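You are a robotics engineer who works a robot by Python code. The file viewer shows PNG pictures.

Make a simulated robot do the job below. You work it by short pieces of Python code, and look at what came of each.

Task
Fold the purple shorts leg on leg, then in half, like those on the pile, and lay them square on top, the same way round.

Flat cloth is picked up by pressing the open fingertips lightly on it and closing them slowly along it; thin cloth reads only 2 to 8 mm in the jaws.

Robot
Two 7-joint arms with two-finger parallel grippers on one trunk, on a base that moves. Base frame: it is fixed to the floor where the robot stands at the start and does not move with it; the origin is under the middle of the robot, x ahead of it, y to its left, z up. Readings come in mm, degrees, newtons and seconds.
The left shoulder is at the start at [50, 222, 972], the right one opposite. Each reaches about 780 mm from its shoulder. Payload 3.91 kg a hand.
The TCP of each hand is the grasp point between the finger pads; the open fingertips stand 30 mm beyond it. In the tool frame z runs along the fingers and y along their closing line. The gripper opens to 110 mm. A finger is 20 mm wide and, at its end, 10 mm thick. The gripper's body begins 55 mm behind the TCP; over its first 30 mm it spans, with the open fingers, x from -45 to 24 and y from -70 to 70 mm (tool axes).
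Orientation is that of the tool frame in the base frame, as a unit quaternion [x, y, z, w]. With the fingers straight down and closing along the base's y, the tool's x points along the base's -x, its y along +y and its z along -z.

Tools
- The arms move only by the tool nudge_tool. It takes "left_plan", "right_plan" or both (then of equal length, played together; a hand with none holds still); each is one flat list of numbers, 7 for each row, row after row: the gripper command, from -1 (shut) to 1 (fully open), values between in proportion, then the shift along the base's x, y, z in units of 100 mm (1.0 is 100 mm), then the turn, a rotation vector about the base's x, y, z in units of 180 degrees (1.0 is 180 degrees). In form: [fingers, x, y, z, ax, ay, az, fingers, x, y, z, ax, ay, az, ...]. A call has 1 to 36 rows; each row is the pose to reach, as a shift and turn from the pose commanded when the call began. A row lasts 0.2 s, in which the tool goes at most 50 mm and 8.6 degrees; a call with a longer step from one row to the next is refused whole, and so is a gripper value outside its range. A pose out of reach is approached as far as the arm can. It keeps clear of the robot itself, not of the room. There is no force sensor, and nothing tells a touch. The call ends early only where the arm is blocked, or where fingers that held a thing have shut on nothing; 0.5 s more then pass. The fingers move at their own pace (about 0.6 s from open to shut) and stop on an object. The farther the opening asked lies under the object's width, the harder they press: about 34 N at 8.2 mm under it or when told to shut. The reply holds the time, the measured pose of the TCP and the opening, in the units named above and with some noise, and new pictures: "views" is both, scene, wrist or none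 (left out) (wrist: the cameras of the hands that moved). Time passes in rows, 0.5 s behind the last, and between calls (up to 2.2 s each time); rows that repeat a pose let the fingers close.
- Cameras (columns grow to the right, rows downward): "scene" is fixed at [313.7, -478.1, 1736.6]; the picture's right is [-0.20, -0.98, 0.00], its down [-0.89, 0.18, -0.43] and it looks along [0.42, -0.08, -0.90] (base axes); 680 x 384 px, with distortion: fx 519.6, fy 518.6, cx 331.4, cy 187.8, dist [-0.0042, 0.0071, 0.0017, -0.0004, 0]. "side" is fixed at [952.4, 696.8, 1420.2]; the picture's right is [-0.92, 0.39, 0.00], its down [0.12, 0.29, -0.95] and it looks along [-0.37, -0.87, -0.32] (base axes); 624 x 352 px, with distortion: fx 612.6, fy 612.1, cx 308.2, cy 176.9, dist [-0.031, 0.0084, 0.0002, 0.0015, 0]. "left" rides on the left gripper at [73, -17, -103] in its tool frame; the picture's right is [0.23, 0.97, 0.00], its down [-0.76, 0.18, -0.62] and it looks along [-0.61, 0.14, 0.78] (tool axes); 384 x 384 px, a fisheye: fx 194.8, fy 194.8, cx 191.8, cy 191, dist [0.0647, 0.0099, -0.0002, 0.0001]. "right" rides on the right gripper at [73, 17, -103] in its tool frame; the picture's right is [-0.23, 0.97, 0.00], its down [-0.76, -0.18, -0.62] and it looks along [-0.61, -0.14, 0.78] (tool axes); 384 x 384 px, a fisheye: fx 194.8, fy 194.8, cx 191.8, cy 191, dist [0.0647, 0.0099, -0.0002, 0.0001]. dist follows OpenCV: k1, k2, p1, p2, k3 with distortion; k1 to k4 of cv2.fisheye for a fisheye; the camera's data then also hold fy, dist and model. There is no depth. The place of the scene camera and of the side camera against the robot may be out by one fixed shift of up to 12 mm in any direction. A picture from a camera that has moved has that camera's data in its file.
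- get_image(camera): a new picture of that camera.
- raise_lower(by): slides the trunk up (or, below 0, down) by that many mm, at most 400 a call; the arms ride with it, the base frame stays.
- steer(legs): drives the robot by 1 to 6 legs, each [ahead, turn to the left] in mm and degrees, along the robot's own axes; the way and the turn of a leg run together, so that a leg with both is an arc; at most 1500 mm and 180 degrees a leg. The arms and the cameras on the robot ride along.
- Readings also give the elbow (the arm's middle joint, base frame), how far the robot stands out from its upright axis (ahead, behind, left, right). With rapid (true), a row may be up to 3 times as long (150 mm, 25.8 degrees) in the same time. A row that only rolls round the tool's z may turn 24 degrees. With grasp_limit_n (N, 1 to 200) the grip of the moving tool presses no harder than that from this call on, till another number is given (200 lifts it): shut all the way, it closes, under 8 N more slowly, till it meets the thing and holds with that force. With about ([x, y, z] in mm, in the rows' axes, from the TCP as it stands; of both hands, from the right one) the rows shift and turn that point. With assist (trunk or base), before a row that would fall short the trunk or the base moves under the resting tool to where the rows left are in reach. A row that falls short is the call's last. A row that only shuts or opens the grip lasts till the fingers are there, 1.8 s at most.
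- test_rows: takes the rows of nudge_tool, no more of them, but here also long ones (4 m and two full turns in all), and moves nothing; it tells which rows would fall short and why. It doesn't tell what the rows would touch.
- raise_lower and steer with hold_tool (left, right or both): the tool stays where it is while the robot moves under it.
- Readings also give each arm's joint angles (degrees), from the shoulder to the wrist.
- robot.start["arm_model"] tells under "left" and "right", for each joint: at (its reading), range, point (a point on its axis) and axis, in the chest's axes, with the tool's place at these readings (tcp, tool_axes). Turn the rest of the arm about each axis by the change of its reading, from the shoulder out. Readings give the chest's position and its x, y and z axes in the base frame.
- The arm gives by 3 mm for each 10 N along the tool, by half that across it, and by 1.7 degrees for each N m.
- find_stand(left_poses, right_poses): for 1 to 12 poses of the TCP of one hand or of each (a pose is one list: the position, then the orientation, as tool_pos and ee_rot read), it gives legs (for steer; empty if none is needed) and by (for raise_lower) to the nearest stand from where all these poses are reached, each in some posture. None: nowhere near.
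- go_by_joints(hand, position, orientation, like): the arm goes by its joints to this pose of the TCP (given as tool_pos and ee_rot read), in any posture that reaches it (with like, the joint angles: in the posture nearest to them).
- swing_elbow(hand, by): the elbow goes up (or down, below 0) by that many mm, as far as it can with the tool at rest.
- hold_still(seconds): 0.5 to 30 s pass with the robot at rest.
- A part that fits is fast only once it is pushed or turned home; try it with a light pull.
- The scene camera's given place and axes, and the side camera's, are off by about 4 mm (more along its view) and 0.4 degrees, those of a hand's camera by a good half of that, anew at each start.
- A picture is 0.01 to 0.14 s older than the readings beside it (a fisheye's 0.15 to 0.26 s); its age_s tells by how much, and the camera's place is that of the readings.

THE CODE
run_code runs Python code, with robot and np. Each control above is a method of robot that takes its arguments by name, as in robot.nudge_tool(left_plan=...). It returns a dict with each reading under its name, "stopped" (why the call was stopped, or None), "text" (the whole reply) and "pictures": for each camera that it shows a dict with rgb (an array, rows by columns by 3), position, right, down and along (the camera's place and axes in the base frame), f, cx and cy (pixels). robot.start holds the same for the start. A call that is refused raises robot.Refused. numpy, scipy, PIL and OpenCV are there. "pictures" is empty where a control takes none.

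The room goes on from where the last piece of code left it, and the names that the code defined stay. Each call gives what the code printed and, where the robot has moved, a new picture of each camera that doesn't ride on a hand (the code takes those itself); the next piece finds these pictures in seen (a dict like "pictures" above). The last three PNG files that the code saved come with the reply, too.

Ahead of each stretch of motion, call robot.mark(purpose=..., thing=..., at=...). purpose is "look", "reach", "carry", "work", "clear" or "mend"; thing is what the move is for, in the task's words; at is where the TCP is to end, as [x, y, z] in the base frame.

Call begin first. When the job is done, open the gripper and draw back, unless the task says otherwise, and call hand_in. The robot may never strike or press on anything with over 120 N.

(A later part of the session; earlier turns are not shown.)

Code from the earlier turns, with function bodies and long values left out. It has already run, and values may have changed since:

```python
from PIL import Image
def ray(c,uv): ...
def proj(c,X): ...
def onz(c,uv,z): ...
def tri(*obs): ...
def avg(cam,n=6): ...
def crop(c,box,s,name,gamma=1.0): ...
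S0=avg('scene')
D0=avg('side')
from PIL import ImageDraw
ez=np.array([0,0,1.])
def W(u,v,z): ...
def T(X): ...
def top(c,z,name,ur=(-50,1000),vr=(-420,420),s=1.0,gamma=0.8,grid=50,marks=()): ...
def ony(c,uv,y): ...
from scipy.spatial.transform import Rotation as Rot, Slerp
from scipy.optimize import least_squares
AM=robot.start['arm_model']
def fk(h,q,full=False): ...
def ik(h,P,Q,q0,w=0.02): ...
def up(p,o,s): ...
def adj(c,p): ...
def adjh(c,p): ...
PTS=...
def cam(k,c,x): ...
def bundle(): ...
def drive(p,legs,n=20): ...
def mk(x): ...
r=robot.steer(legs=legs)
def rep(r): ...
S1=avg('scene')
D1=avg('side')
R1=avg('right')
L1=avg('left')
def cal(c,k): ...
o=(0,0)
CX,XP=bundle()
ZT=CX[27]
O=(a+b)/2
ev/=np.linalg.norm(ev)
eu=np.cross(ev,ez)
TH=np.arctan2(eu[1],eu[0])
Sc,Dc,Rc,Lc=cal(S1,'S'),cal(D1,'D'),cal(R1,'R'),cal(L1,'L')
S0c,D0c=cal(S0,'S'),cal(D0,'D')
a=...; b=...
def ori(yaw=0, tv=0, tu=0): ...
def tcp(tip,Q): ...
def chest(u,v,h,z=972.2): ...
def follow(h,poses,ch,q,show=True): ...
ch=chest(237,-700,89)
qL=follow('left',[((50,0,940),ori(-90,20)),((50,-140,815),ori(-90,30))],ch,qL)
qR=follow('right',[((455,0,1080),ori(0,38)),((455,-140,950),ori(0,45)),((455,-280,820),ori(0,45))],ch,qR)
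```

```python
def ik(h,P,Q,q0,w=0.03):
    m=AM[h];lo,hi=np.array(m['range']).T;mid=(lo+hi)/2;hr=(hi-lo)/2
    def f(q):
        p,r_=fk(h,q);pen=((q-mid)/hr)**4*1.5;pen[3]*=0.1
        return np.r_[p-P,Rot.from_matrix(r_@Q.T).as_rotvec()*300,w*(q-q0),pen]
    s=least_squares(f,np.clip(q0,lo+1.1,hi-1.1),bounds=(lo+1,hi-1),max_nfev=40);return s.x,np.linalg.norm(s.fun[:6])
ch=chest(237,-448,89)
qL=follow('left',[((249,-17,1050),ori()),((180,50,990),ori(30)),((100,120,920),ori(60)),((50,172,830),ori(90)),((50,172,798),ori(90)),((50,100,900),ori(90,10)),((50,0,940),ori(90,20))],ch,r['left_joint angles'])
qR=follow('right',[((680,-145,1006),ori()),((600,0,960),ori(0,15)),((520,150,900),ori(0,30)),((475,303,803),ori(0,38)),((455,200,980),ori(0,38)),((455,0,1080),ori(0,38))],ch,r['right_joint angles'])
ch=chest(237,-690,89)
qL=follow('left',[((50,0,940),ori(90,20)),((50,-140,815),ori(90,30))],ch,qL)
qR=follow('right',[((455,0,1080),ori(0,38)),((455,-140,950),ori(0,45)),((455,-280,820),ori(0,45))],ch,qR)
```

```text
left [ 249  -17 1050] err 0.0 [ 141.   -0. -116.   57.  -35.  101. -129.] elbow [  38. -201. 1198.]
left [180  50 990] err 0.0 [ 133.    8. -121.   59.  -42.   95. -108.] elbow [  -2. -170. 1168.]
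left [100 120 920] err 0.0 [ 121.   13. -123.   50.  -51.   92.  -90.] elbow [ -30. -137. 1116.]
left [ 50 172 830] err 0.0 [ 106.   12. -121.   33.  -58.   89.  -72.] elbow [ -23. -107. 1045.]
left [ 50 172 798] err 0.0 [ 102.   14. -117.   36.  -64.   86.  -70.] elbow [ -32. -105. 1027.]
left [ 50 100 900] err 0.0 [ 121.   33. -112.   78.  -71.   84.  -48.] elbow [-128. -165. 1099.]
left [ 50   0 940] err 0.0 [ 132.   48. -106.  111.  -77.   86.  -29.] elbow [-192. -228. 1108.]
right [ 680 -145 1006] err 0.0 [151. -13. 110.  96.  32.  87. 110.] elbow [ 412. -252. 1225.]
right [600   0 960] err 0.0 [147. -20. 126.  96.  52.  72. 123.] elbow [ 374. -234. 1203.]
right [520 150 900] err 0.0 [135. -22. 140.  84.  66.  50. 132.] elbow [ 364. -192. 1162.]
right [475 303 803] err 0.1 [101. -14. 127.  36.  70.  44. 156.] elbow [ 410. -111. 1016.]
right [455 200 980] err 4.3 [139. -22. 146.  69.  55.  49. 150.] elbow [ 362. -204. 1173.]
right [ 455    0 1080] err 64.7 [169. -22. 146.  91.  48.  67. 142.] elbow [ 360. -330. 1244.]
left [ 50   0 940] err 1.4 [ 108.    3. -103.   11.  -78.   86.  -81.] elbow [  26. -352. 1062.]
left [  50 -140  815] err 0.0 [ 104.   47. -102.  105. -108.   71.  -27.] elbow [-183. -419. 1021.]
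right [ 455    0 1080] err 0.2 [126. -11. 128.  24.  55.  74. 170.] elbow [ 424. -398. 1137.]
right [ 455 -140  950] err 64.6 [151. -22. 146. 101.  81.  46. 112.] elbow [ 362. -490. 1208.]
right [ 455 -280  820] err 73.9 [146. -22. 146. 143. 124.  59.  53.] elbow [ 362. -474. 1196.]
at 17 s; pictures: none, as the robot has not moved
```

```python
ch=chest(237,-448,89)
qR=follow('right',[((600,0,960),ori(0,15)),((520,150,900),ori(0,30)),((475,303,803),ori(0,38)),((455,200,980),ori(0,38)),((455,0,1080),ori(0,38))],ch,[100,40,70,90,100,80,100])
ch=chest(237,-690,89)
qR=follow('right',[((455,0,1080),ori(0,38)),((455,-140,950),ori(0,45)),((455,-280,820),ori(0,45))],ch,qR)
robot.mark(purpose='reach',thing='purple shorts, left leg',at=tcp((475,303,803),ori(0,38)).round().tolist())
r=robot.steer(legs=[[128,0]]);rep(r);print(r['text'][-120:])
```

```text
right [600   0 960] err 13.0 [101. -22.  66.  93.  92. 114. 109.] elbow [ 370. -125. 1036.]
right [520 150 900] err 0.0 [ 74. -22.  40.  84. 137. 107. 144.] elbow [ 365. -126.  912.]
right [475 303 803] err 0.1 [ 79. -13.  51.  36. 137.  65. 163.] elbow [ 412. -110.  931.]
right [455 200 980] err 0.0 [ 82. -22.  32.  71. 143. 102. 159.] elbow [ 363. -120.  952.]
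right [ 455    0 1080] err 128.2 [119. -22.  65.  70. 105. 114. 136.] elbow [ 370. -157. 1117.]
right [ 455    0 1080] err 0.1 [115. -13.  72.  24. 110.  85. 169.] elbow [ 418. -380. 1103.]
right [ 455 -140  950] err 9.9 [ 59. -22.  15. 108. 153. 114. 157.] elbow [ 358. -393.  847.]
right [ 455 -280  820] err 16.9 [ 20. -22.   5. 143. 161. 114. 157.] elbow [ 352. -527.  720.]
t 20.1 stopped stopped in leg 1: the robot was blocked (the scanner: something stands in the base's way); the commanded pose is now the measured one
left [ 248.9 -132.2 1079.8] open 110.0 q [143.5, -2.4, -122.0, 55.8, -29.7, 99.8, -132.7] elbow [  46.3 -326.4 1204. ]
right [ 680.3 -259.4 1036.5] open 110.0 q [152.9, -12.1, 112.5, 94.9, 29.6, 85.5, 112.9] elbow [ 416.3 -376.7 1231. ]
chest [ 234.9 -564.6  972.2] heading 89.0 [480.0, 290.0, 290.0, 510.0]
g 1: the robot was blocked (the scanner: something stands in the base's way); the commanded pose is now the measured one
at 20 s; pictures: scene, side
```

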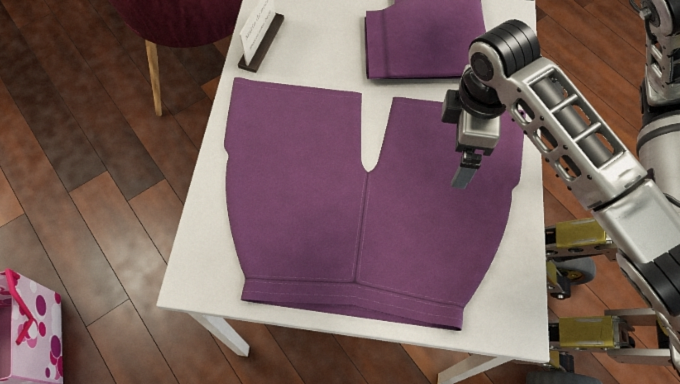

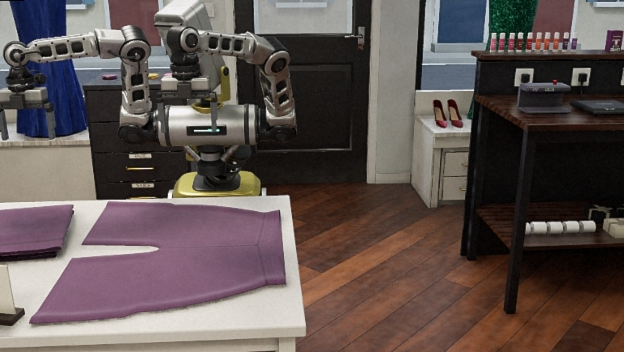

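```python
def base(r):
    cx=np.array(r['chest axes'][0]);t=T(r['chest position']);return (t[0],t[1],np.degrees(np.arctan2(cx@ev,cx@eu)))
p0=base(r)
def mk(x): return [[-110,-40],[x[0],0],[x[1],90-p0[2]+40]]
s=least_squares(lambda x:drive(p0,mk(x))[-1,:2]-[330,-448],[100,100]);legs=np.round(mk(s.x),1).tolist();print(legs)
for p in drive(p0,legs)[4::5]:
    h=np.radians(p[2]);d=np.array([44,-332])-p[:2];print(p.round(),'leg in robot axes',round(d@[np.cos(h),np.sin(h)]),round(d@[-np.sin(h),np.cos(h)]))
```

```text
[[-110.0, -40.0], [140.6, 0.0], [121.2, 41.0]]
[ 232. -592.   79.] leg in robot axes 219 234
[ 224. -618.   69.] leg in robot axes 203 271
[ 212. -643.   59.] leg in robot axes 180 304
[ 196. -665.   49.] leg in robot axes 152 334
[ 219. -639.   49.] leg in robot axes 117 334
[ 242. -612.   49.] leg in robot axes 81 334
[ 265. -586.   49.] leg in robot axes 46 334
[ 289. -559.   49.] leg in robot axes 11 334
[ 306. -535.   59.] leg in robot axes 40 329
[ 319. -507.   70.] leg in robot axes 68 319
[ 327. -478.   80.] leg in robot axes 94 305
[ 330. -448.   90.] leg in robot axes 116 286
at 20 s; pictures: none, as the robot has not moved
```

```python
def mk(x): return [[-150,-40],[x[0],0],[x[1],90-p0[2]+40]]
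s=least_squares(lambda x:drive(p0,mk(x))[-1,:2]-[335,-450],[100,100]);legs=np.round(mk(s.x),1).tolist();print(legs)
robot.mark(purpose='reach',thing='purple shorts, left leg',at=tcp((475,303,803),ori(0,38)).round().tolist())
r=robot.steer(legs=legs);rep(r);print(r['text'][-120:])
```

```text
[[-150.0, -40.0], [156.9, 0.0], [145.4, 41.0]]
t 29.5 stopped stopped in leg 3: the robot was blocked (the scanner: something stands in the base's way); the commanded pose is now the measured one
left [ 376.6  -28.9 1079.6] open 110.0 q [143.5, -2.4, -121.8, 55.9, -29.8, 99.8, -132.6] elbow [ 163.5 -211.5 1204. ]
right [ 800.1 -180.5 1036.7] open 110.0 q [152.8, -12.1, 112.3, 94.9, 29.7, 85.6, 112.8] elbow [ 529.8 -282.  1231. ]
chest [ 338.3 -459.9  972.2] heading 85.8 [480.0, 290.0, 290.0, 510.0]
g 3: the robot was blocked (the scanner: something stands in the base's way); the commanded pose is now the measured one
at 30 s; pictures: scene, side
```

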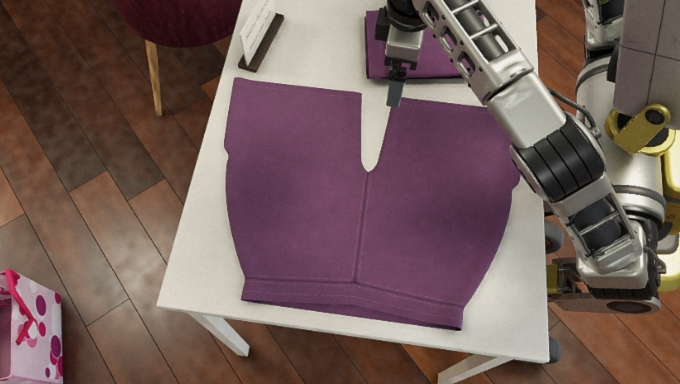

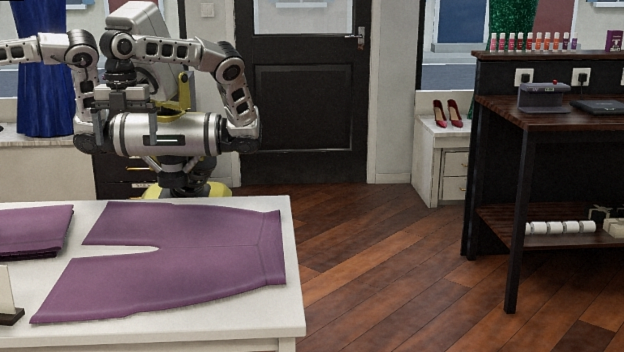

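```python
def chn(r): return np.array(r['chest position']),np.array(r['chest axes']).T
ch=chn(r)
for yaw,j7 in ((0,-150),(180,30)):
    q=follow('right',[((478,255,890),ori(yaw,42))],ch,[100,15,-90,45,-90,50,j7])
    q0=np.array(r['right_joint angles'])
    print('  path',[T(ch[0]+ch[1]@fk('right',q0+(q-q0)*s)[0]).round().tolist() for s in np.linspace(0,1,7)])
    q=follow('right',[((478,297,804),ori(yaw,45)),((455,200,980),ori(yaw,45)),((455,0,1080),ori(yaw,50))],ch,q)
    q=follow('right',[((455,0,1080),ori(yaw,55)),((455,-140,950),ori(yaw,60)),((455,-280,830),ori(yaw,60))],chest(322,-700,86),q)
CMD={}
def sync(r):
    for h in ('left','right'): CMD[h]=[np.array(r[h+'_tool_pos'],float),Rot.from_quat(r[h+'_ee_rot']).as_matrix(),CMD[h][2] if h in CMD else 110.]
def tipof(h): return T(CMD[h][0]+30*CMD[h][1][:,2])
def rows(h,seq):
    P0,Q0,_=CMD[h];out=[]
    for tip,Q,g in seq:
        out+=[float(np.clip(g/55-1,-1,1)),*((tcp(tip,Q)-P0)/100),*(Rot.from_matrix(Q@Q0.T).as_rotvec()/np.pi)]
    return [float(x) for x in out]
from scipy.interpolate import PchipInterpolator
def path(h,keys,ease=True,start=None):
    # keys: (row index, tip, Q, opening); smooth curve from the commanded pose through them
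    t0,Q0,g0=start if start else (tipof(h),CMD[h][1],CMD[h][2])
    ts=[0]+[k[0] for k in keys];n=ts[-1]
    Pp=PchipInterpolator(ts,[t0]+[k[1] for k in keys]);G=PchipInterpolator(ts,[g0]+[k[3] for k in keys])
    S=Slerp(ts,Rot.from_matrix([Q0]+[k[2] for k in keys]))
    x=np.arange(1,n+1)/n
    if ease: x=0.6*x+0.4*(3*x*x-2*x**3)
    t=np.clip(x*n,0,n)
    return [(Pp(a),S(a).as_matrix(),float(G(a))) for a in t]
def steps(h,seq):
    P=[CMD[h][0]]+[tcp(t,Q) for t,Q,g in seq];Qs=[CMD[h][1]]+[s[1] for s in seq]
    return round(max(np.linalg.norm(np.diff(P,axis=0),axis=1)),1),round(max(np.degrees(Rot.from_matrix(a@b.T).magnitude()) for a,b in zip(Qs[1:],Qs[:-1])),1)
def test(left=None,right=None):
    kw={h+'_plan':rows(h,s) for h,s in (('left',left),('right',right)) if s}
    print({h:steps(h,s) for h,s in (('left',left),('right',right)) if s});print(robot.test_rows(**kw)['text'])
def run(left=None,right=None,**k):
    global r
    d={h:s for h,s in (('left',left),('right',right)) if s}
    r=robot.nudge_tool(**{h+'_plan':rows(h,s) for h,s in d.items()},**k)
    for h,s in d.items():
        CMD[h]=[tcp(s[-1][0],s[-1][1]),s[-1][1],s[-1][2]]
        Qm=Rot.from_quat(r[h+'_ee_rot']).as_matrix()
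        print(h,'tip',T(np.array(r[h+'_tool_pos'])+30*Qm[:,2]),'cmd',np.round(s[-1][0],1),'ang err',np.degrees(Rot.from_matrix(Qm@s[-1][1].T).magnitude()).round(1),'open',r[h+'_opening'],r[h+'_joint angles'])
    print('t',r['time'],'stopped',r['stopped'],'chest z',r['chest position'][2],[l for l in r['text'].split('\n') if not l.startswith(('left_','right_','time','trunk','robot x','stands','chest'))])
    if r['stopped']: sync(r)
    return r
sync(r)
L=path('left',[(7,(190,100,970),ori(42),85),(15,(50,172,845),ori(90),52)])
test(left=L)
```

```text
right [478 255 890] err 0.0 [ 103.   11. -100.   50. -102.   59. -139.] elbow [ 623. -141. 1035.]
  path [[800.0, -180.0, 1037.0], [885.0, -381.0, 1160.0], [757.0, -516.0, 1341.0], [497.0, -444.0, 1458.0], [290.0, -185.0, 1394.0], [286.0, 93.0, 1162.0], [478.0, 235.0, 912.0]]
right [478 297 804] err 0.0 [  92.    3. -101.   32. -104.   46. -145.] elbow [ 579. -128.  977.]
right [455 200 980] err 0.0 [ 114.   16.  -97.   67. -103.   68. -129.] elbow [ 648. -164. 1086.]
right [ 455    0 1080] err 0.0 [ 134.   33.  -89.  108.  -94.   86. -107.] elbow [ 723. -252. 1154.]
right [ 455    0 1080] err 0.1 [ 118.   11.  -95.   51. -102.   64. -140.] elbow [ 605. -408. 1111.]
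right [ 455 -140  950] err 0.0 [ 112.   36.  -98.  113. -131.   73.  -98.] elbow [ 721. -442. 1064.]
right [ 455 -280  830] err 5.3 [ 103.   37. -111.  143. -152.   91.  -71.] elbow [ 727. -433. 1021.]
right [478 255 890] err 0.0 [ 103.   11.  -99.   50. -102.   59.   41.] elbow [ 624. -141. 1034.]
  path [[800.0, -180.0, 1037.0], [885.0, -380.0, 1160.0], [758.0, -516.0, 1341.0], [498.0, -443.0, 1458.0], [292.0, -184.0, 1394.0], [288.0, 94.0, 1163.0], [478.0, 235.0, 912.0]]
right [478 297 804] err 0.0 [  91.    3.  -99.   32. -105.   46.   35.] elbow [ 579. -128.  976.]
right [455 200 980] err 0.0 [ 113.   17.  -96.   67. -104.   69.   51.] elbow [ 649. -163. 1083.]
right [ 455    0 1080] err 0.0 [133.  33. -88. 108. -95.  87.  72.] elbow [ 723. -249. 1151.]
right [ 455    0 1080] err 0.0 [ 118.   11.  -94.   51. -103.   64.   40.] elbow [ 605. -407. 1109.]
right [ 455 -140  950] err 0.0 [ 111.   36.  -97.  113. -131.   73.   82.] elbow [ 722. -441. 1060.]
right [ 455 -280  830] err 5.3 [ 102.   37. -110.  143. -153.   92.  108.] elbow [ 729. -433. 1016.]
{'left': (np.float64(37.4), np.float64(7.8))}
every row is in reach
at 30 s; pictures: scene, side
```

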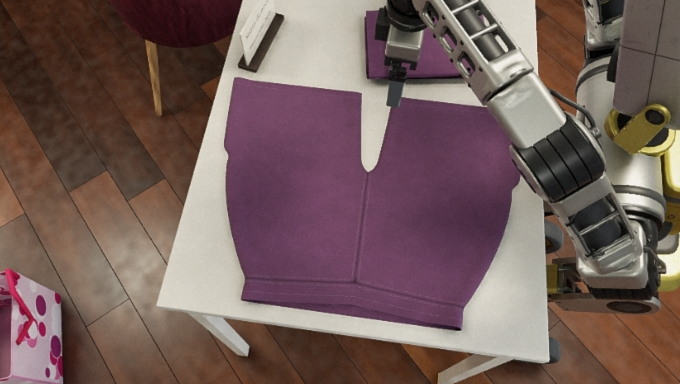

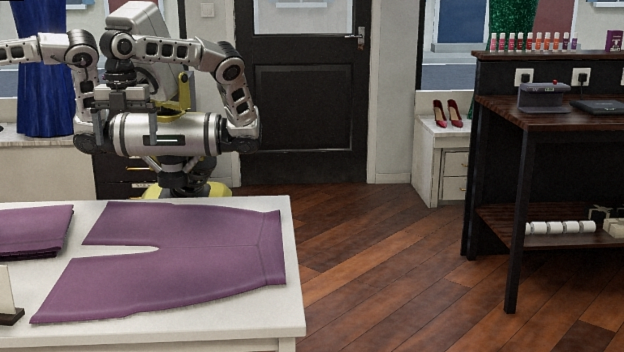

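```python
robot.mark(purpose='reach',thing='purple shorts, left waist corner',at=tcp((50,172,797),ori(90)).round().tolist())
run(left=L)
robot.mark(purpose='reach',thing='purple shorts, left leg hem',at=tcp((478,297,804),ori(180,45)).round().tolist())
tip,Q=(478,240,1010),ori(180,47)
q=follow('right',[(tip,Q)],chn(r),[103,11,-99,50,-102,59,41])
try:
    r=robot.go_by_joints(hand='right',position=tcp(tip,Q).tolist(),orientation=Rot.from_matrix(Q).as_quat().tolist(),like=q.tolist());rep(r);print(r['text'][-150:])
    CMD['right']=[tcp(tip,Q),Q,110.]
except robot.Refused as e: print('refused',e)
```

```text
left tip [ 49.6 172.1 844.6] cmd [ 50. 172. 845.] ang err 0.3 open 52.1 [107.6, 22.1, -127.5, 27.5, -55.6, 91.6, -85.7]
t 33.0 stopped None chest z 972.6 ["left joints allow a turn about the tool's z of: [90.0, -260.0]"]
right [ 478  240 1010] err 0.0 [ 113.   12.  -95.   51. -100.   66.   39.] elbow [ 626. -158. 1086.]
refused it found no way there; nothing moved
at 33 s; pictures: scene, side
```

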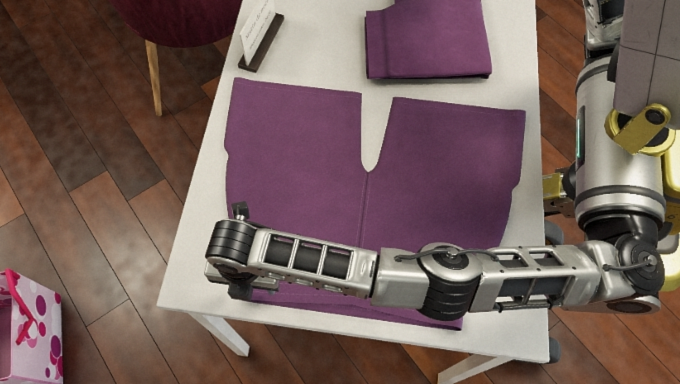

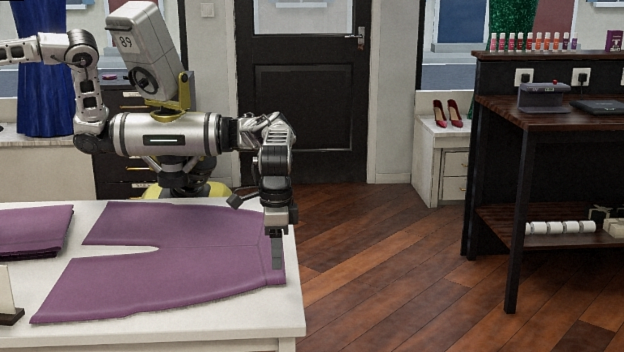

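```python
ch=chn(r);q0=np.array(r['right_joint angles'])
def dev(q0,q,h='right'):
    P=np.array([ch[0]+ch[1]@fk(h,q0+(q-q0)*s)[0] for s in np.linspace(0,1,21)]);d=P[-1]-P[0];n=np.linalg.norm(d);d/=n
    t=np.clip((P-P[0])@d,0,n);return np.linalg.norm(P-P[0]-t[:,None]*d,axis=1).max().round(),P[:,2].min().round()
for tip,tv in (((478,240,1010),47),((478,290,1010),55),((520,250,1080),55),((600,270,1050),55),((560,300,1100),70)):
  for yaw,j7 in ((0,39),(180,-141)):
    q=follow('right',[(tip,ori(yaw,tv))],ch,[110,10,-90,40,80,-60,j7]);print('   dev',dev(q0,q))
test(right=path('right',[(16,(478,255,890),ori(0,43),52),(20,(478,297,804),ori(0,45),52),(25,(455,200,980),ori(0,45),0),(30,(455,0,1080),ori(0,50),0)]))
```

```text
right [ 478  240 1010] err 0.0 [112.  12. -92.  51.  77. -67.  38.] elbow [ 626. -156. 1081.]
   dev (np.float64(672.0), np.float64(1030.0))
right [ 478  240 1010] err 0.0 [ 112.   12.  -93.   51.   78.  -67. -141.] elbow [ 626. -156. 1082.]
   dev (np.float64(674.0), np.float64(1030.0))
right [ 478  290 1010] err 0.0 [108.   6. -93.  38.  73. -56.  34.] elbow [ 595. -144. 1064.]
   dev (np.float64(661.0), np.float64(1027.0))
right [ 478  290 1010] err 0.0 [ 108.    6.  -94.   38.   74.  -55. -145.] elbow [ 595. -145. 1065.]
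   dev (np.float64(663.0), np.float64(1027.0))
right [ 520  250 1080] err 0.0 [116.  16. -90.  49.  76. -63.  33.] elbow [ 643. -168. 1099.]
   dev (np.float64(669.0), np.float64(1037.0))
right [ 520  250 1080] err 0.0 [ 116.   16.  -91.   49.   77.  -63. -147.] elbow [ 643. -169. 1100.]
   dev (np.float64(670.0), np.float64(1037.0))
right [ 600  270 1050] err 0.0 [111.  22. -89.  45.  78. -58.  23.] elbow [ 676. -170. 1075.]
   dev (np.float64(649.0), np.float64(1037.0))
right [ 600  270 1050] err 0.0 [ 112.   22.  -90.   45.   79.  -58. -157.] elbow [ 676. -170. 1077.]
   dev (np.float64(651.0), np.float64(1037.0))
right [ 560  300 1100] err 0.0 [112.  17. -91.  44.  68. -45.  33.] elbow [ 653. -163. 1080.]
   dev (np.float64(650.0), np.float64(1037.0))
right [ 560  300 1100] err 0.0 [ 112.   17.  -93.   44.   70.  -45. -147.] elbow [ 653. -164. 1083.]
   dev (np.float64(654.0), np.float64(1037.0))
{'right': (np.float64(56.4), np.float64(3.2))}
right hand would fall short: row 4, 5, 6, 7, 8, 9, 10, 11, 12, 13, 14, 15, 16, 17, 18, 19, 20, 21, 22, 23, 24, 25, 26, 27, 28, 29, 30 (row 4: the arm would meet the robot's body; short by 13.0 mm and 1.0 degrees; another posture of the arm reaches the last pose; with assist the robot looks for a place from which the rows are in reach)
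at 33 s; pictures: scene, side
```

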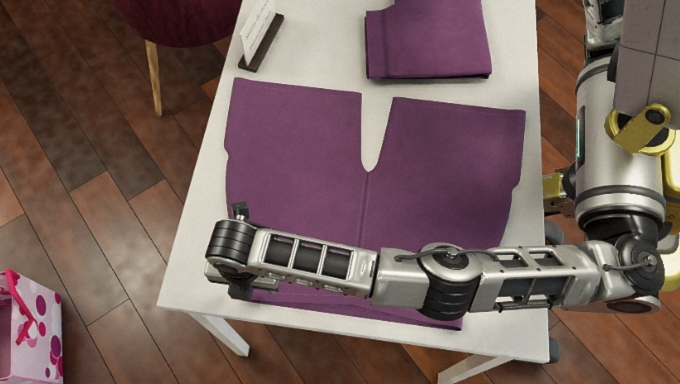

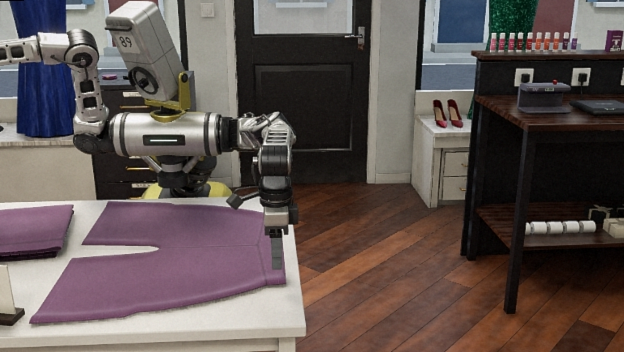

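```python
robot.mark(purpose='reach',thing='purple shorts, left leg hem',at=tcp((478,297,804),ori(0,45)).round().tolist())
tip,Q=(478,290,1020),ori(0,55)
q=follow('right',[(tip,Q)],ch,[108,6,-80,38,60,-56,34])
try:
    r=robot.go_by_joints(hand='right',position=tcp(tip,Q).tolist(),orientation=Rot.from_matrix(Q).as_quat().tolist(),like=q.tolist());rep(r);print(r['text'][-150:])
    CMD['right']=[tcp(tip,Q),Q,110.]
except robot.Refused as e:
    print('refused',e)
    for tip1,Q1 in (((700,335,1040),ori(0,75)),((640,355,1030),ori(0,80)),((680,355,1030),ori(0,80,0))):
        R=path('right',[(8,(790,100,1030),ori(0,40),80),(16,tip1,Q1,52)]);test(right=R)
        q1=follow('right',[(t,Q_) for t,Q_,g in R[1::2]],ch,q0,False);print(q1.round(),dev(q1,q))
```

```text
right [ 478  290 1020] err 0.0 [105.   5. -80.  36.  63. -60.  31.] elbow [ 588. -140. 1053.]
refused it found no way there; nothing moved
{'right': (np.float64(36.8), np.float64(6.0))}
every row is in reach
[108.  -2. 115.  27. 111.  33. 127.] (np.float64(385.0), np.float64(1037.0))
{'right': (np.float64(40.2), np.float64(6.0))}
every row is in reach
[106.  -9. 119.  28. 118.  24. 121.] (np.float64(392.0), np.float64(1035.0))
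{'right': (np.float64(38.1), np.float64(6.0))}
every row is in reach
[103.  -1. 115.  19. 115.  25. 126.] (np.float64(344.0), np.float64(1035.0))
at 33 s; pictures: scene, side
```

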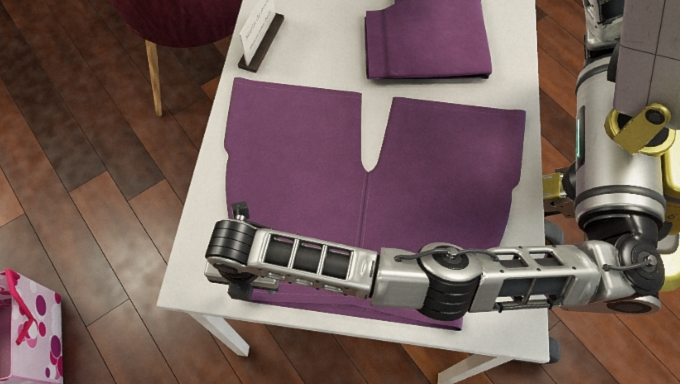

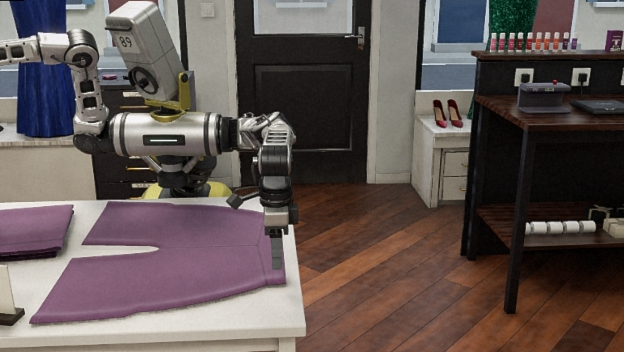

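```python
for tip1,Q1 in (((660,362,1050),ori(-8,82)),((620,368,1050),ori(-4,82))):
    R=path('right',[(8,(790,100,1030),ori(0,40),80),(16,tip1,Q1,52)]);test(right=R)
    q1=follow('right',[(t,Q_) for t,Q_,g in R[1::2]],ch,q0,False);print(q1.round())
    for tip,tv in (((500,362,1040),75),((490,350,1030),70),((490,335,1030),65)):
        for j3 in (-70,-30):
            q=follow('right',[(tip,ori(0,tv))],ch,[100,0,j3,20,-j3,-40,20]);print('     ',dev(q1,q))
```

```text
{'right': (np.float64(39.6), np.float64(6.4))}
every row is in reach
[102.   1. 111.   9. 108.  22. 148.]
right [ 500  362 1040] err 5.3 [101.  -6. -78.   8.  60. -29.  21.] elbow [ 532. -136. 1035.]
      (np.float64(149.0), np.float64(1047.0))
right [ 500  362 1040] err 5.3 [ 99.  -8. -37.   8.  23. -31.  17.] elbow [ 532. -136. 1035.]
      (np.float64(124.0), np.float64(1047.0))
right [ 490  350 1030] err 2.3 [102.  -7. -77.   8.  62. -35.  20.] elbow [ 527. -138. 1039.]
      (np.float64(161.0), np.float64(1040.0))
right [ 490  350 1030] err 2.3 [100.  -9. -38.   8.  25. -37.  16.] elbow [ 527. -138. 1039.]
      (np.float64(136.0), np.float64(1040.0))
right [ 490  335 1030] err 0.1 [104.  -5. -77.  14.  62. -43.  21.] elbow [ 540. -138. 1046.]
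      (np.float64(191.0), np.float64(1043.0))
right [ 490  335 1030] err 0.1 [100.  -7. -38.  14.  26. -47.  16.] elbow [ 535. -137. 1038.]
      (np.float64(153.0), np.float64(1043.0))
{'right': (np.float64(43.3), np.float64(6.3))}
right hand would fall short: row 16 (row 16: the arm is stretched; short by 4.0 mm and 0.0 degrees; the last pose is in reach with the trunk moved by 50.0 mm; with assist the robot looks for a place from which the rows are in reach)
[102.  -3. 108.   9. 102.  20. 153.]
right [ 500  362 1040] err 5.3 [101.  -6. -78.   8.  60. -29.  21.] elbow [ 532. -136. 1035.]
      (np.float64(147.0), np.float64(1047.0))
right [ 500  362 1040] err 5.3 [ 99.  -8. -37.   8.  23. -31.  17.] elbow [ 532. -136. 1035.]
      (np.float64(122.0), np.float64(1047.0))
right [ 490  350 1030] err 2.3 [102.  -7. -77.   8.  62. -35.  20.] elbow [ 527. -138. 1039.]
      (np.float64(158.0), np.float64(1040.0))
right [ 490  350 1030] err 2.3 [100.  -9. -38.   8.  25. -37.  16.] elbow [ 527. -138. 1039.]
      (np.float64(134.0), np.float64(1040.0))
right [ 490  335 1030] err 0.1 [104.  -5. -77.  14.  62. -43.  21.] elbow [ 540. -138. 1046.]
      (np.float64(187.0), np.float64(1043.0))
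right [ 490  335 1030] err 0.1 [100.  -7. -38.  14.  26. -47.  16.] elbow [ 535. -137. 1038.]
      (np.float64(150.0), np.float64(1043.0))
at 33 s; pictures: scene, side
```

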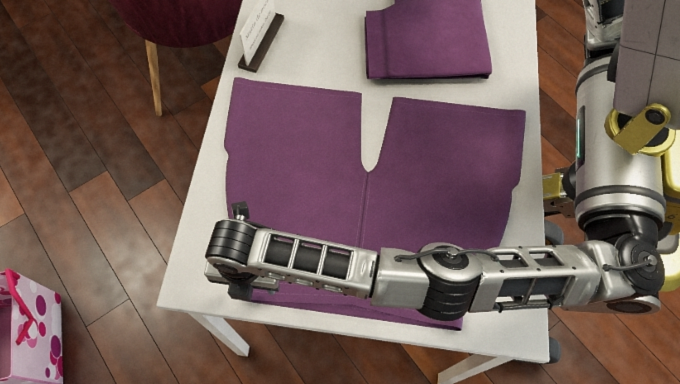

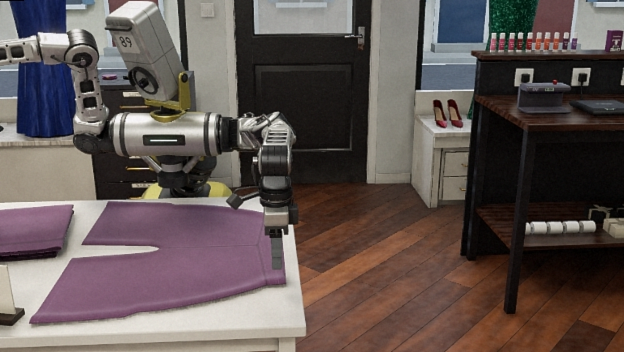

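```python
robot.mark(purpose='reach',thing='purple shorts, left leg hem',at=tcp((478,297,804),ori(0,45)).round().tolist())
R=path('right',[(8,(790,100,1030),ori(0,40),80),(16,(660,359,1050),ori(-8,82),52)])
run(right=R);ch=chn(r)
tip,Q=(485,338,1030),ori(0,68)
q=follow('right',[(tip,Q)],ch,[100,-5,-60,16,45,-42,20]);print(dev(np.array(r['right_joint angles']),q))
try:
    r=robot.go_by_joints(hand='right',position=tcp(tip,Q).tolist(),orientation=Rot.from_matrix(Q).as_quat().tolist(),like=q.tolist());rep(r);print(r['text'][-150:])
    CMD['right']=[tcp(tip,Q),Q,52.]
except robot.Refused as e: print('refused',e)
```

```text
right tip [ 658.9  359.4 1050.3] cmd [ 660.  359. 1050.] ang err 0.2 open 51.1 [104.3, -1.0, 120.1, 14.6, 104.8, 21.7, 140.8]
t 36.8 stopped None chest z 972.5 ["right joints allow a turn about the tool's z of: [40.0, -330.0]"]
right [ 485  338 1030] err 0.0 [ 99.  -3. -62.  21.  43. -44.  25.] elbow [ 554. -134. 1029.]
(np.float64(216.0), np.float64(1041.0))
t 42.5 stopped None
left [ 49.8 172.3 874.8] open 52.1 q [107.7, 22.1, -127.5, 27.6, -55.6, 91.5, -85.7] elbow [  43.  -115.2 1047. ]
right [ 485.2  310.3 1041.3] open 51.1 q [98.3, -3.3, -55.9, 21.0, 37.4, -45.0, 23.8] elbow [ 551.  -133.3 1027. ]
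chest [ 338.3 -459.7  972.6] heading 85.8 [810.0, 290.0, 390.0, 290.0]
0, 290.0, 390.0, 290.0]
chest position: [627.4, -1080.4, 972.6]
chest axes: [[0.3912, 0.9203, -0.0001], [-0.9203, 0.3912, 0.0], [0.0001, 0.0001, 1.0]]
at 43 s; pictures: scene, side
```

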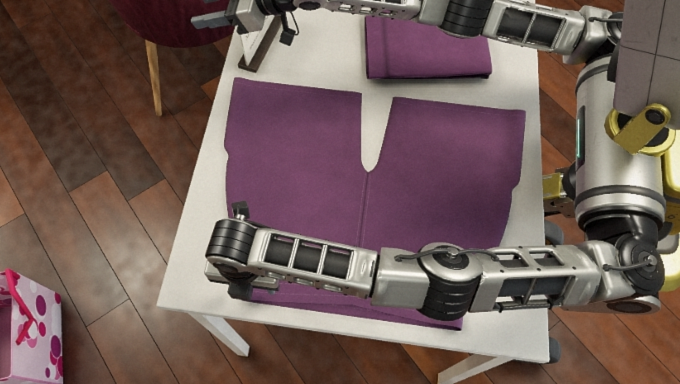

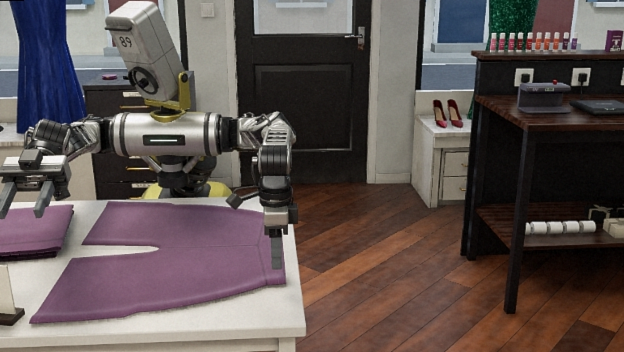

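```python
R=path('right',[(4,(474,302,935),ori(0,54),52),(8,(474,292,835),ori(0,45),52)])
test(right=R+[((474,297,804),ori(0,45),52)])
run(right=R)
def look(n=4):
    global S,D,Rr,Lr,Sc,Dc,Rc,Lc
    S,D,Rr,Lr=[avg(k,n) for k in ('scene','side','right','left')]
    Sc,Dc,Rc,Lc=cal(S,'S'),cal(D,'D'),cal(Rr,'R'),cal(Lr,'L')
def overlay(c,pts,box,s,name,gamma=0.8):
    im=Image.fromarray((255*(c['rgb']/255.)**gamma).astype(np.uint8)).crop(box);im=im.resize((im.width*s,im.height*s),Image.BICUBIC);d=ImageDraw.Draw(im)
    for p in pts:
        x,y=(proj(c,W(*p))[0]+0.5-box[:2])*s;d.ellipse([x-3,y-3,x+3,y+3],outline=(0,255,0))
    im.save(name)
look()
overlay(Rc,[T(XP['hemLo']),(448,290,800),(500,290,800),(0,348,ZT),(300,348,ZT),(400,348,ZT),(500,348,ZT),(600,348,ZT)],(0,0,384,260),3,'a.png')
overlay(Lc,[T(XP['wL']),T(XP['bandL']),(50,146,800),(50,198,800),(0,150,ZT),(0,200,ZT),(0,100,ZT)],(0,0,384,260),3,'b.png')
crop(D,(0,160,320,352),4,'c.png',0.8)
```

```text
{'right': (np.float64(31.4), np.float64(4.2))}
every row is in reach
right tip [474.3 292.3 834.7] cmd [474. 292. 835.] ang err 0.3 open 51.1 [83.0, 1.8, -60.0, 35.3, 41.5, -59.9, 28.1]
t 44.5 stopped None chest z 972.9 ["right joints allow a turn about the tool's z of: [150.0, -200.0]"]
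at 45 s; pictures: scene, side, a.png, b.png, c.png
```

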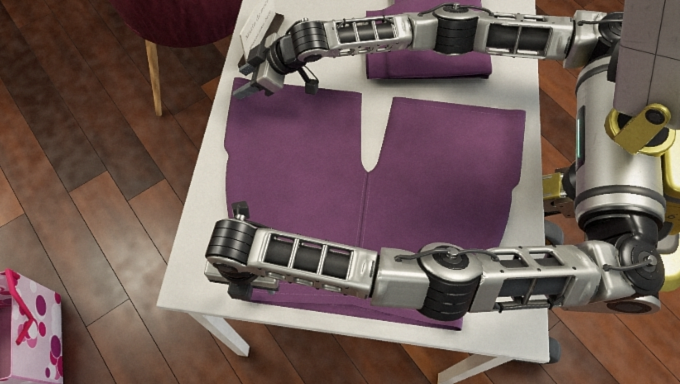

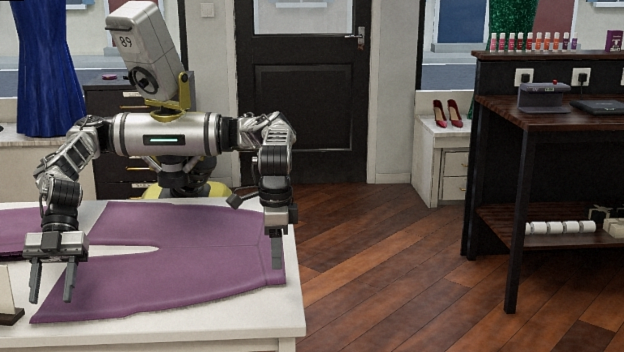

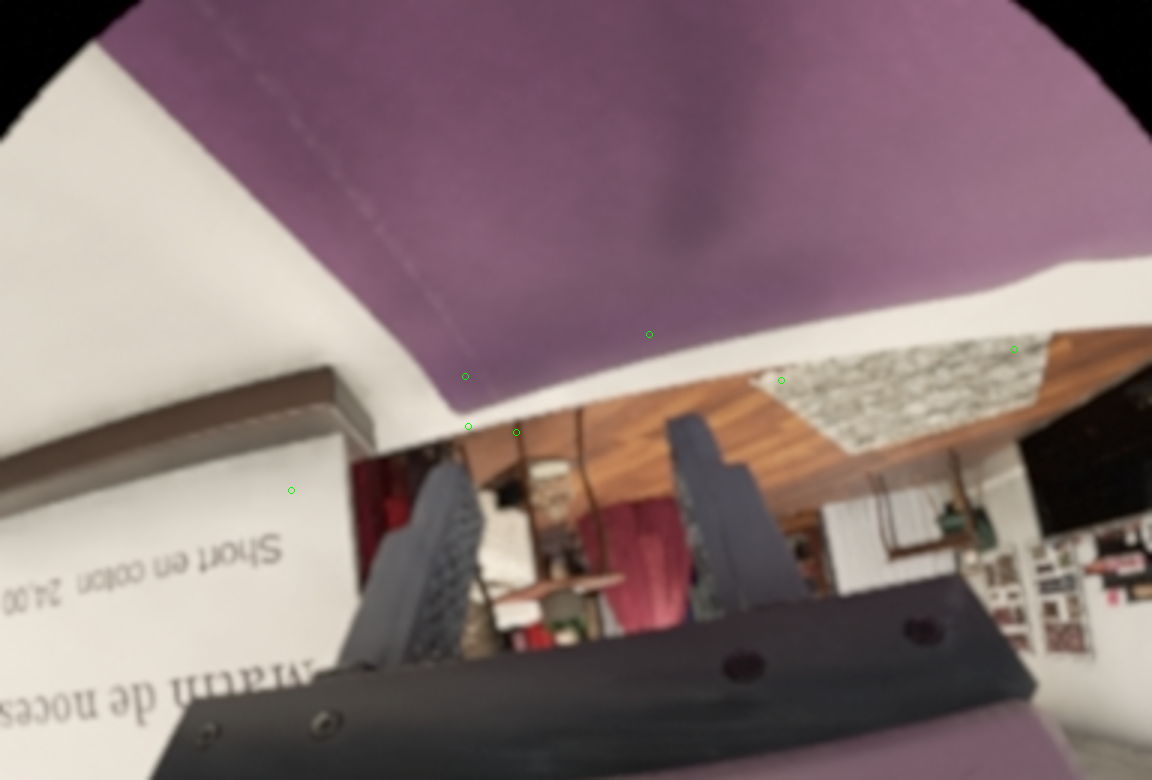

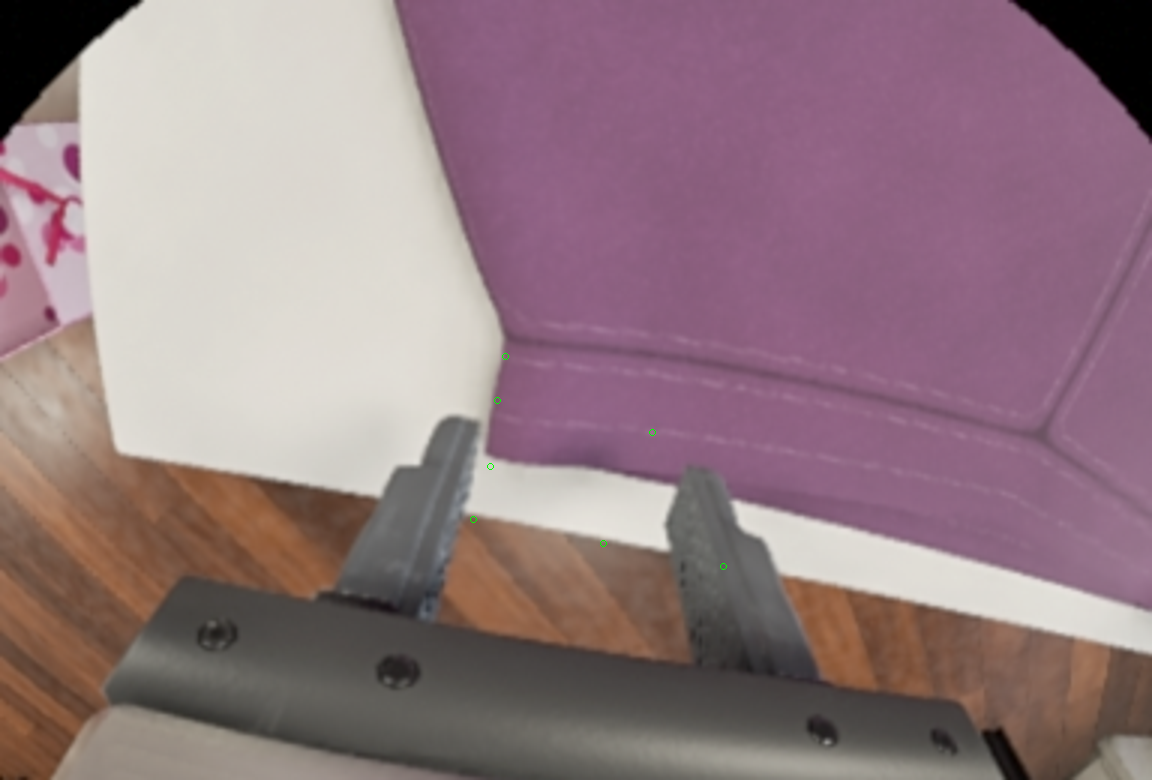

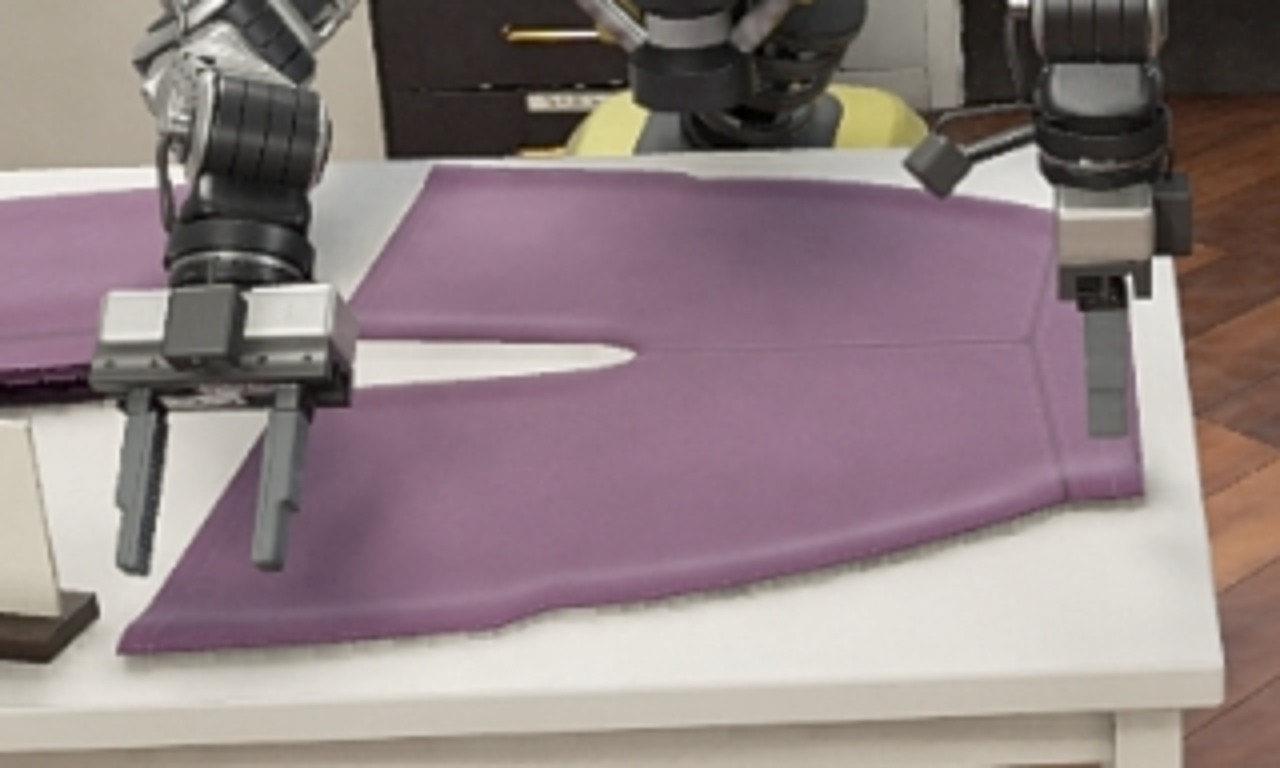

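```python
def tool(h,p,rr=None):
    rr=rr or r;return np.array(rr[h+'_tool_pos'])+Rot.from_quat(rr[h+'_ee_rot']).apply(p)
for h,c in (('right',Rc),('left',Lc)):
    g=r[h+'_opening']/2
    print(h,[((proj(c,tool(h,[x,y,30]))[0]+0.5)*3).round().tolist() for x,y in ((10,-g),(10,-g-10),(-10,-g),(10,g),(10,g+10),(-10,g))])
    print('  side',[((proj(Dc,tool(h,[x,y,30]))[0]+0.5-[0,160])*4).round().tolist() for x,y in ((10,-g-5),(-10,-g-5),(10,g+5),(-10,g+5))])
crop(Rr,(120,115,260,200),8,'a.png',0.7);crop(Lr,(120,115,260,200),8,'b.png',0.7)
PTS['NL'].append(('L',Lr,up((116,453),o,3)));PTS['junc'].append(('L',Lr,up((1043,436),o,3)));PTS['bandL'].append(('L',Lr,up((505,341),o,3)))
PTS['wL'].append(('L',Lr,up((487,457),o,3)));PTS['hemLo'].append(('R',Rr,up((455,413),o,3)))
CX2,XP2=bundle()
for n in ('NL','wL','hemLo','junc'): print(n,T(XP2[n]))
```

```text
right [[472.0, 463.0], [436.0, 472.0], [495.0, 525.0], [668.0, 422.0], [707.0, 415.0], [678.0, 490.0]]
  side [[140.0, 574.0], [124.0, 562.0], [272.0, 569.0], [259.0, 558.0]]
left [[482.0, 430.0], [443.0, 422.0], [472.0, 497.0], [682.0, 472.0], [717.0, 480.0], [658.0, 533.0]]
  side [[1085.0, 431.0], [1124.0, 430.0], [1084.0, 377.0], [1121.0, 376.0]]
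cost 21.268054788483255 x [-6.62  1.1  -4.32 -2.18  0.9  -0.32  0.1   0.17  0.13  0.92 -0.67 -0.35
  0.17 -0.05 -0.04 -0.18  1.43  0.94 -0.04 -0.   -0.18  0.78  3.41  0.48
 -0.13  0.03  0.08] table z 797.6 +- 1.4
NL [  1.2 349.5 797.6]
wL [ 31.  197.7 808. ]
hemLo [510.8 312.8 802.3]
junc [9.190e+01 2.000e-01 8.031e+02]
at 45 s; pictures: a.png, b.png
```

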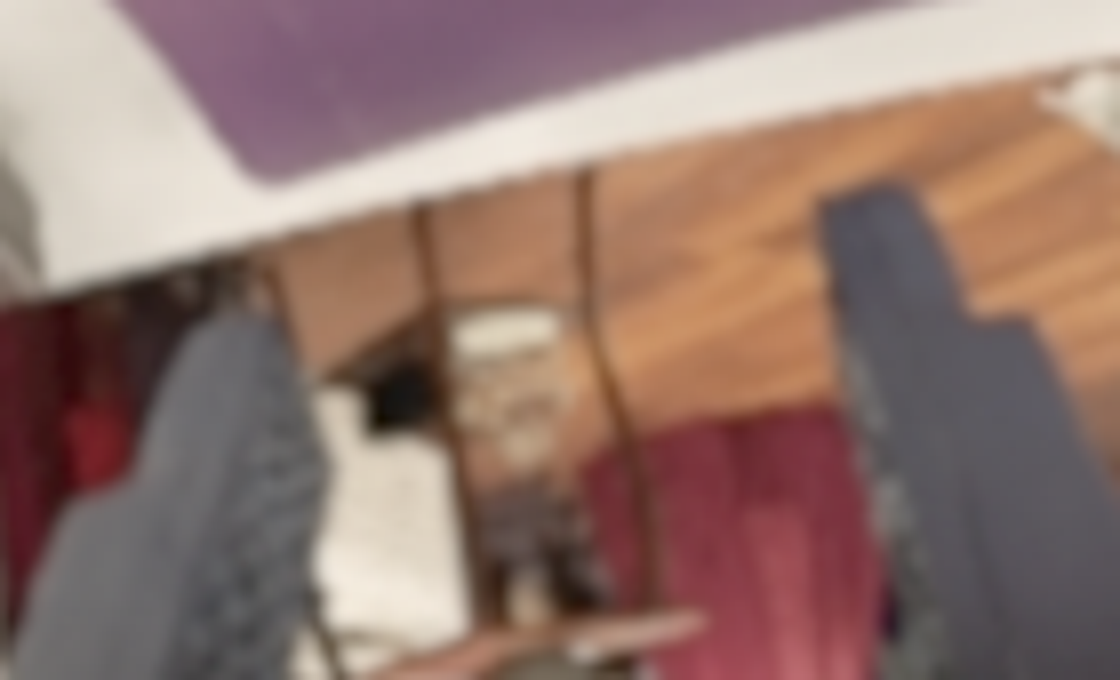

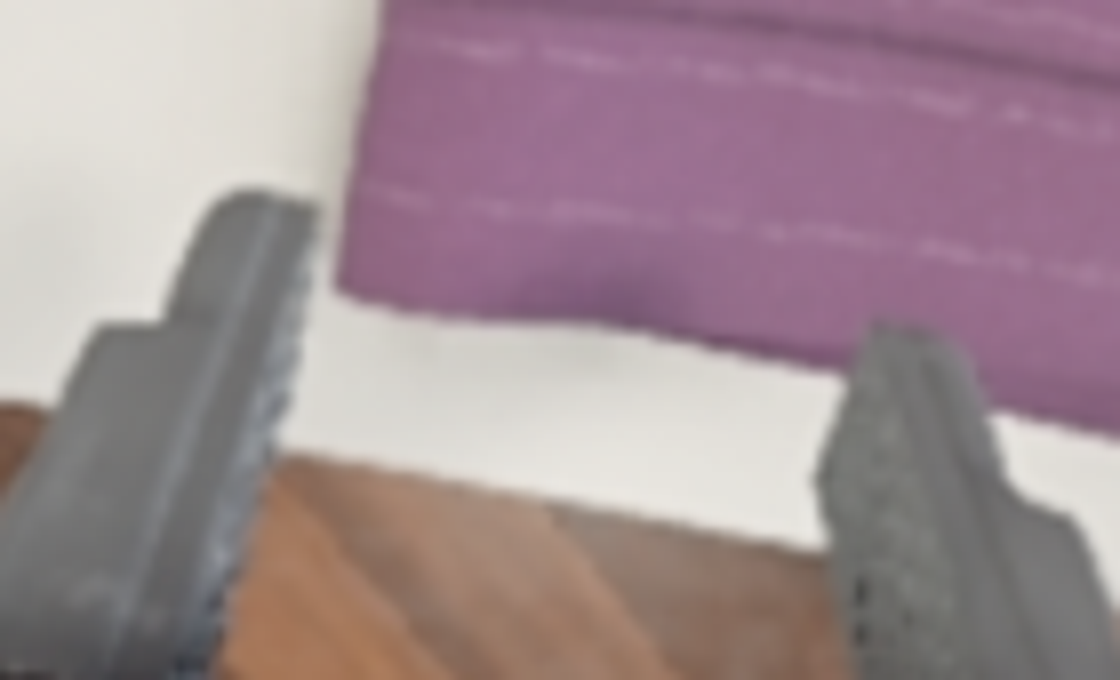

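```python
CX=CX2
robot.mark(purpose='reach',thing='purple shorts, left leg',at=tcp((474,297,802),ori(0,45)).round().tolist())
L=path('left',[(3,(50,175,812),ori(90),52),(6,(50,175,795),ori(90),52)])
R=path('right',[(3,(474,296,814),ori(0,45),52),(6,(474,297,802),ori(0,45),52)])
run(left=L,right=R)
look()
crop(Rr,(60,60,320,220),4,'a.png',0.7);crop(Lr,(60,60,320,220),4,'b.png',0.7);crop(D,(0,200,320,352),4,'c.png',0.8)
```

```text
left tip [ 49.8 174.3 803.4] cmd [ 50. 175. 795.] ang err 0.3 open 51.8 [103.9, 23.4, -126.9, 30.0, -56.4, 86.5, -84.6]
right tip [473.9 296.6 809.5] cmd [474. 297. 802.] ang err 0.8 open 51.1 [80.9, 0.4, -60.2, 31.9, 40.2, -55.6, 27.7]
t 46.1 stopped None chest z 973.2 ["left joints allow a turn about the tool's z of: [90.0, -260.0]", "right joints allow a turn about the tool's z of: [150.0, -200.0]"]
at 46 s; pictures: scene, side, a.png, b.png, c.png
```

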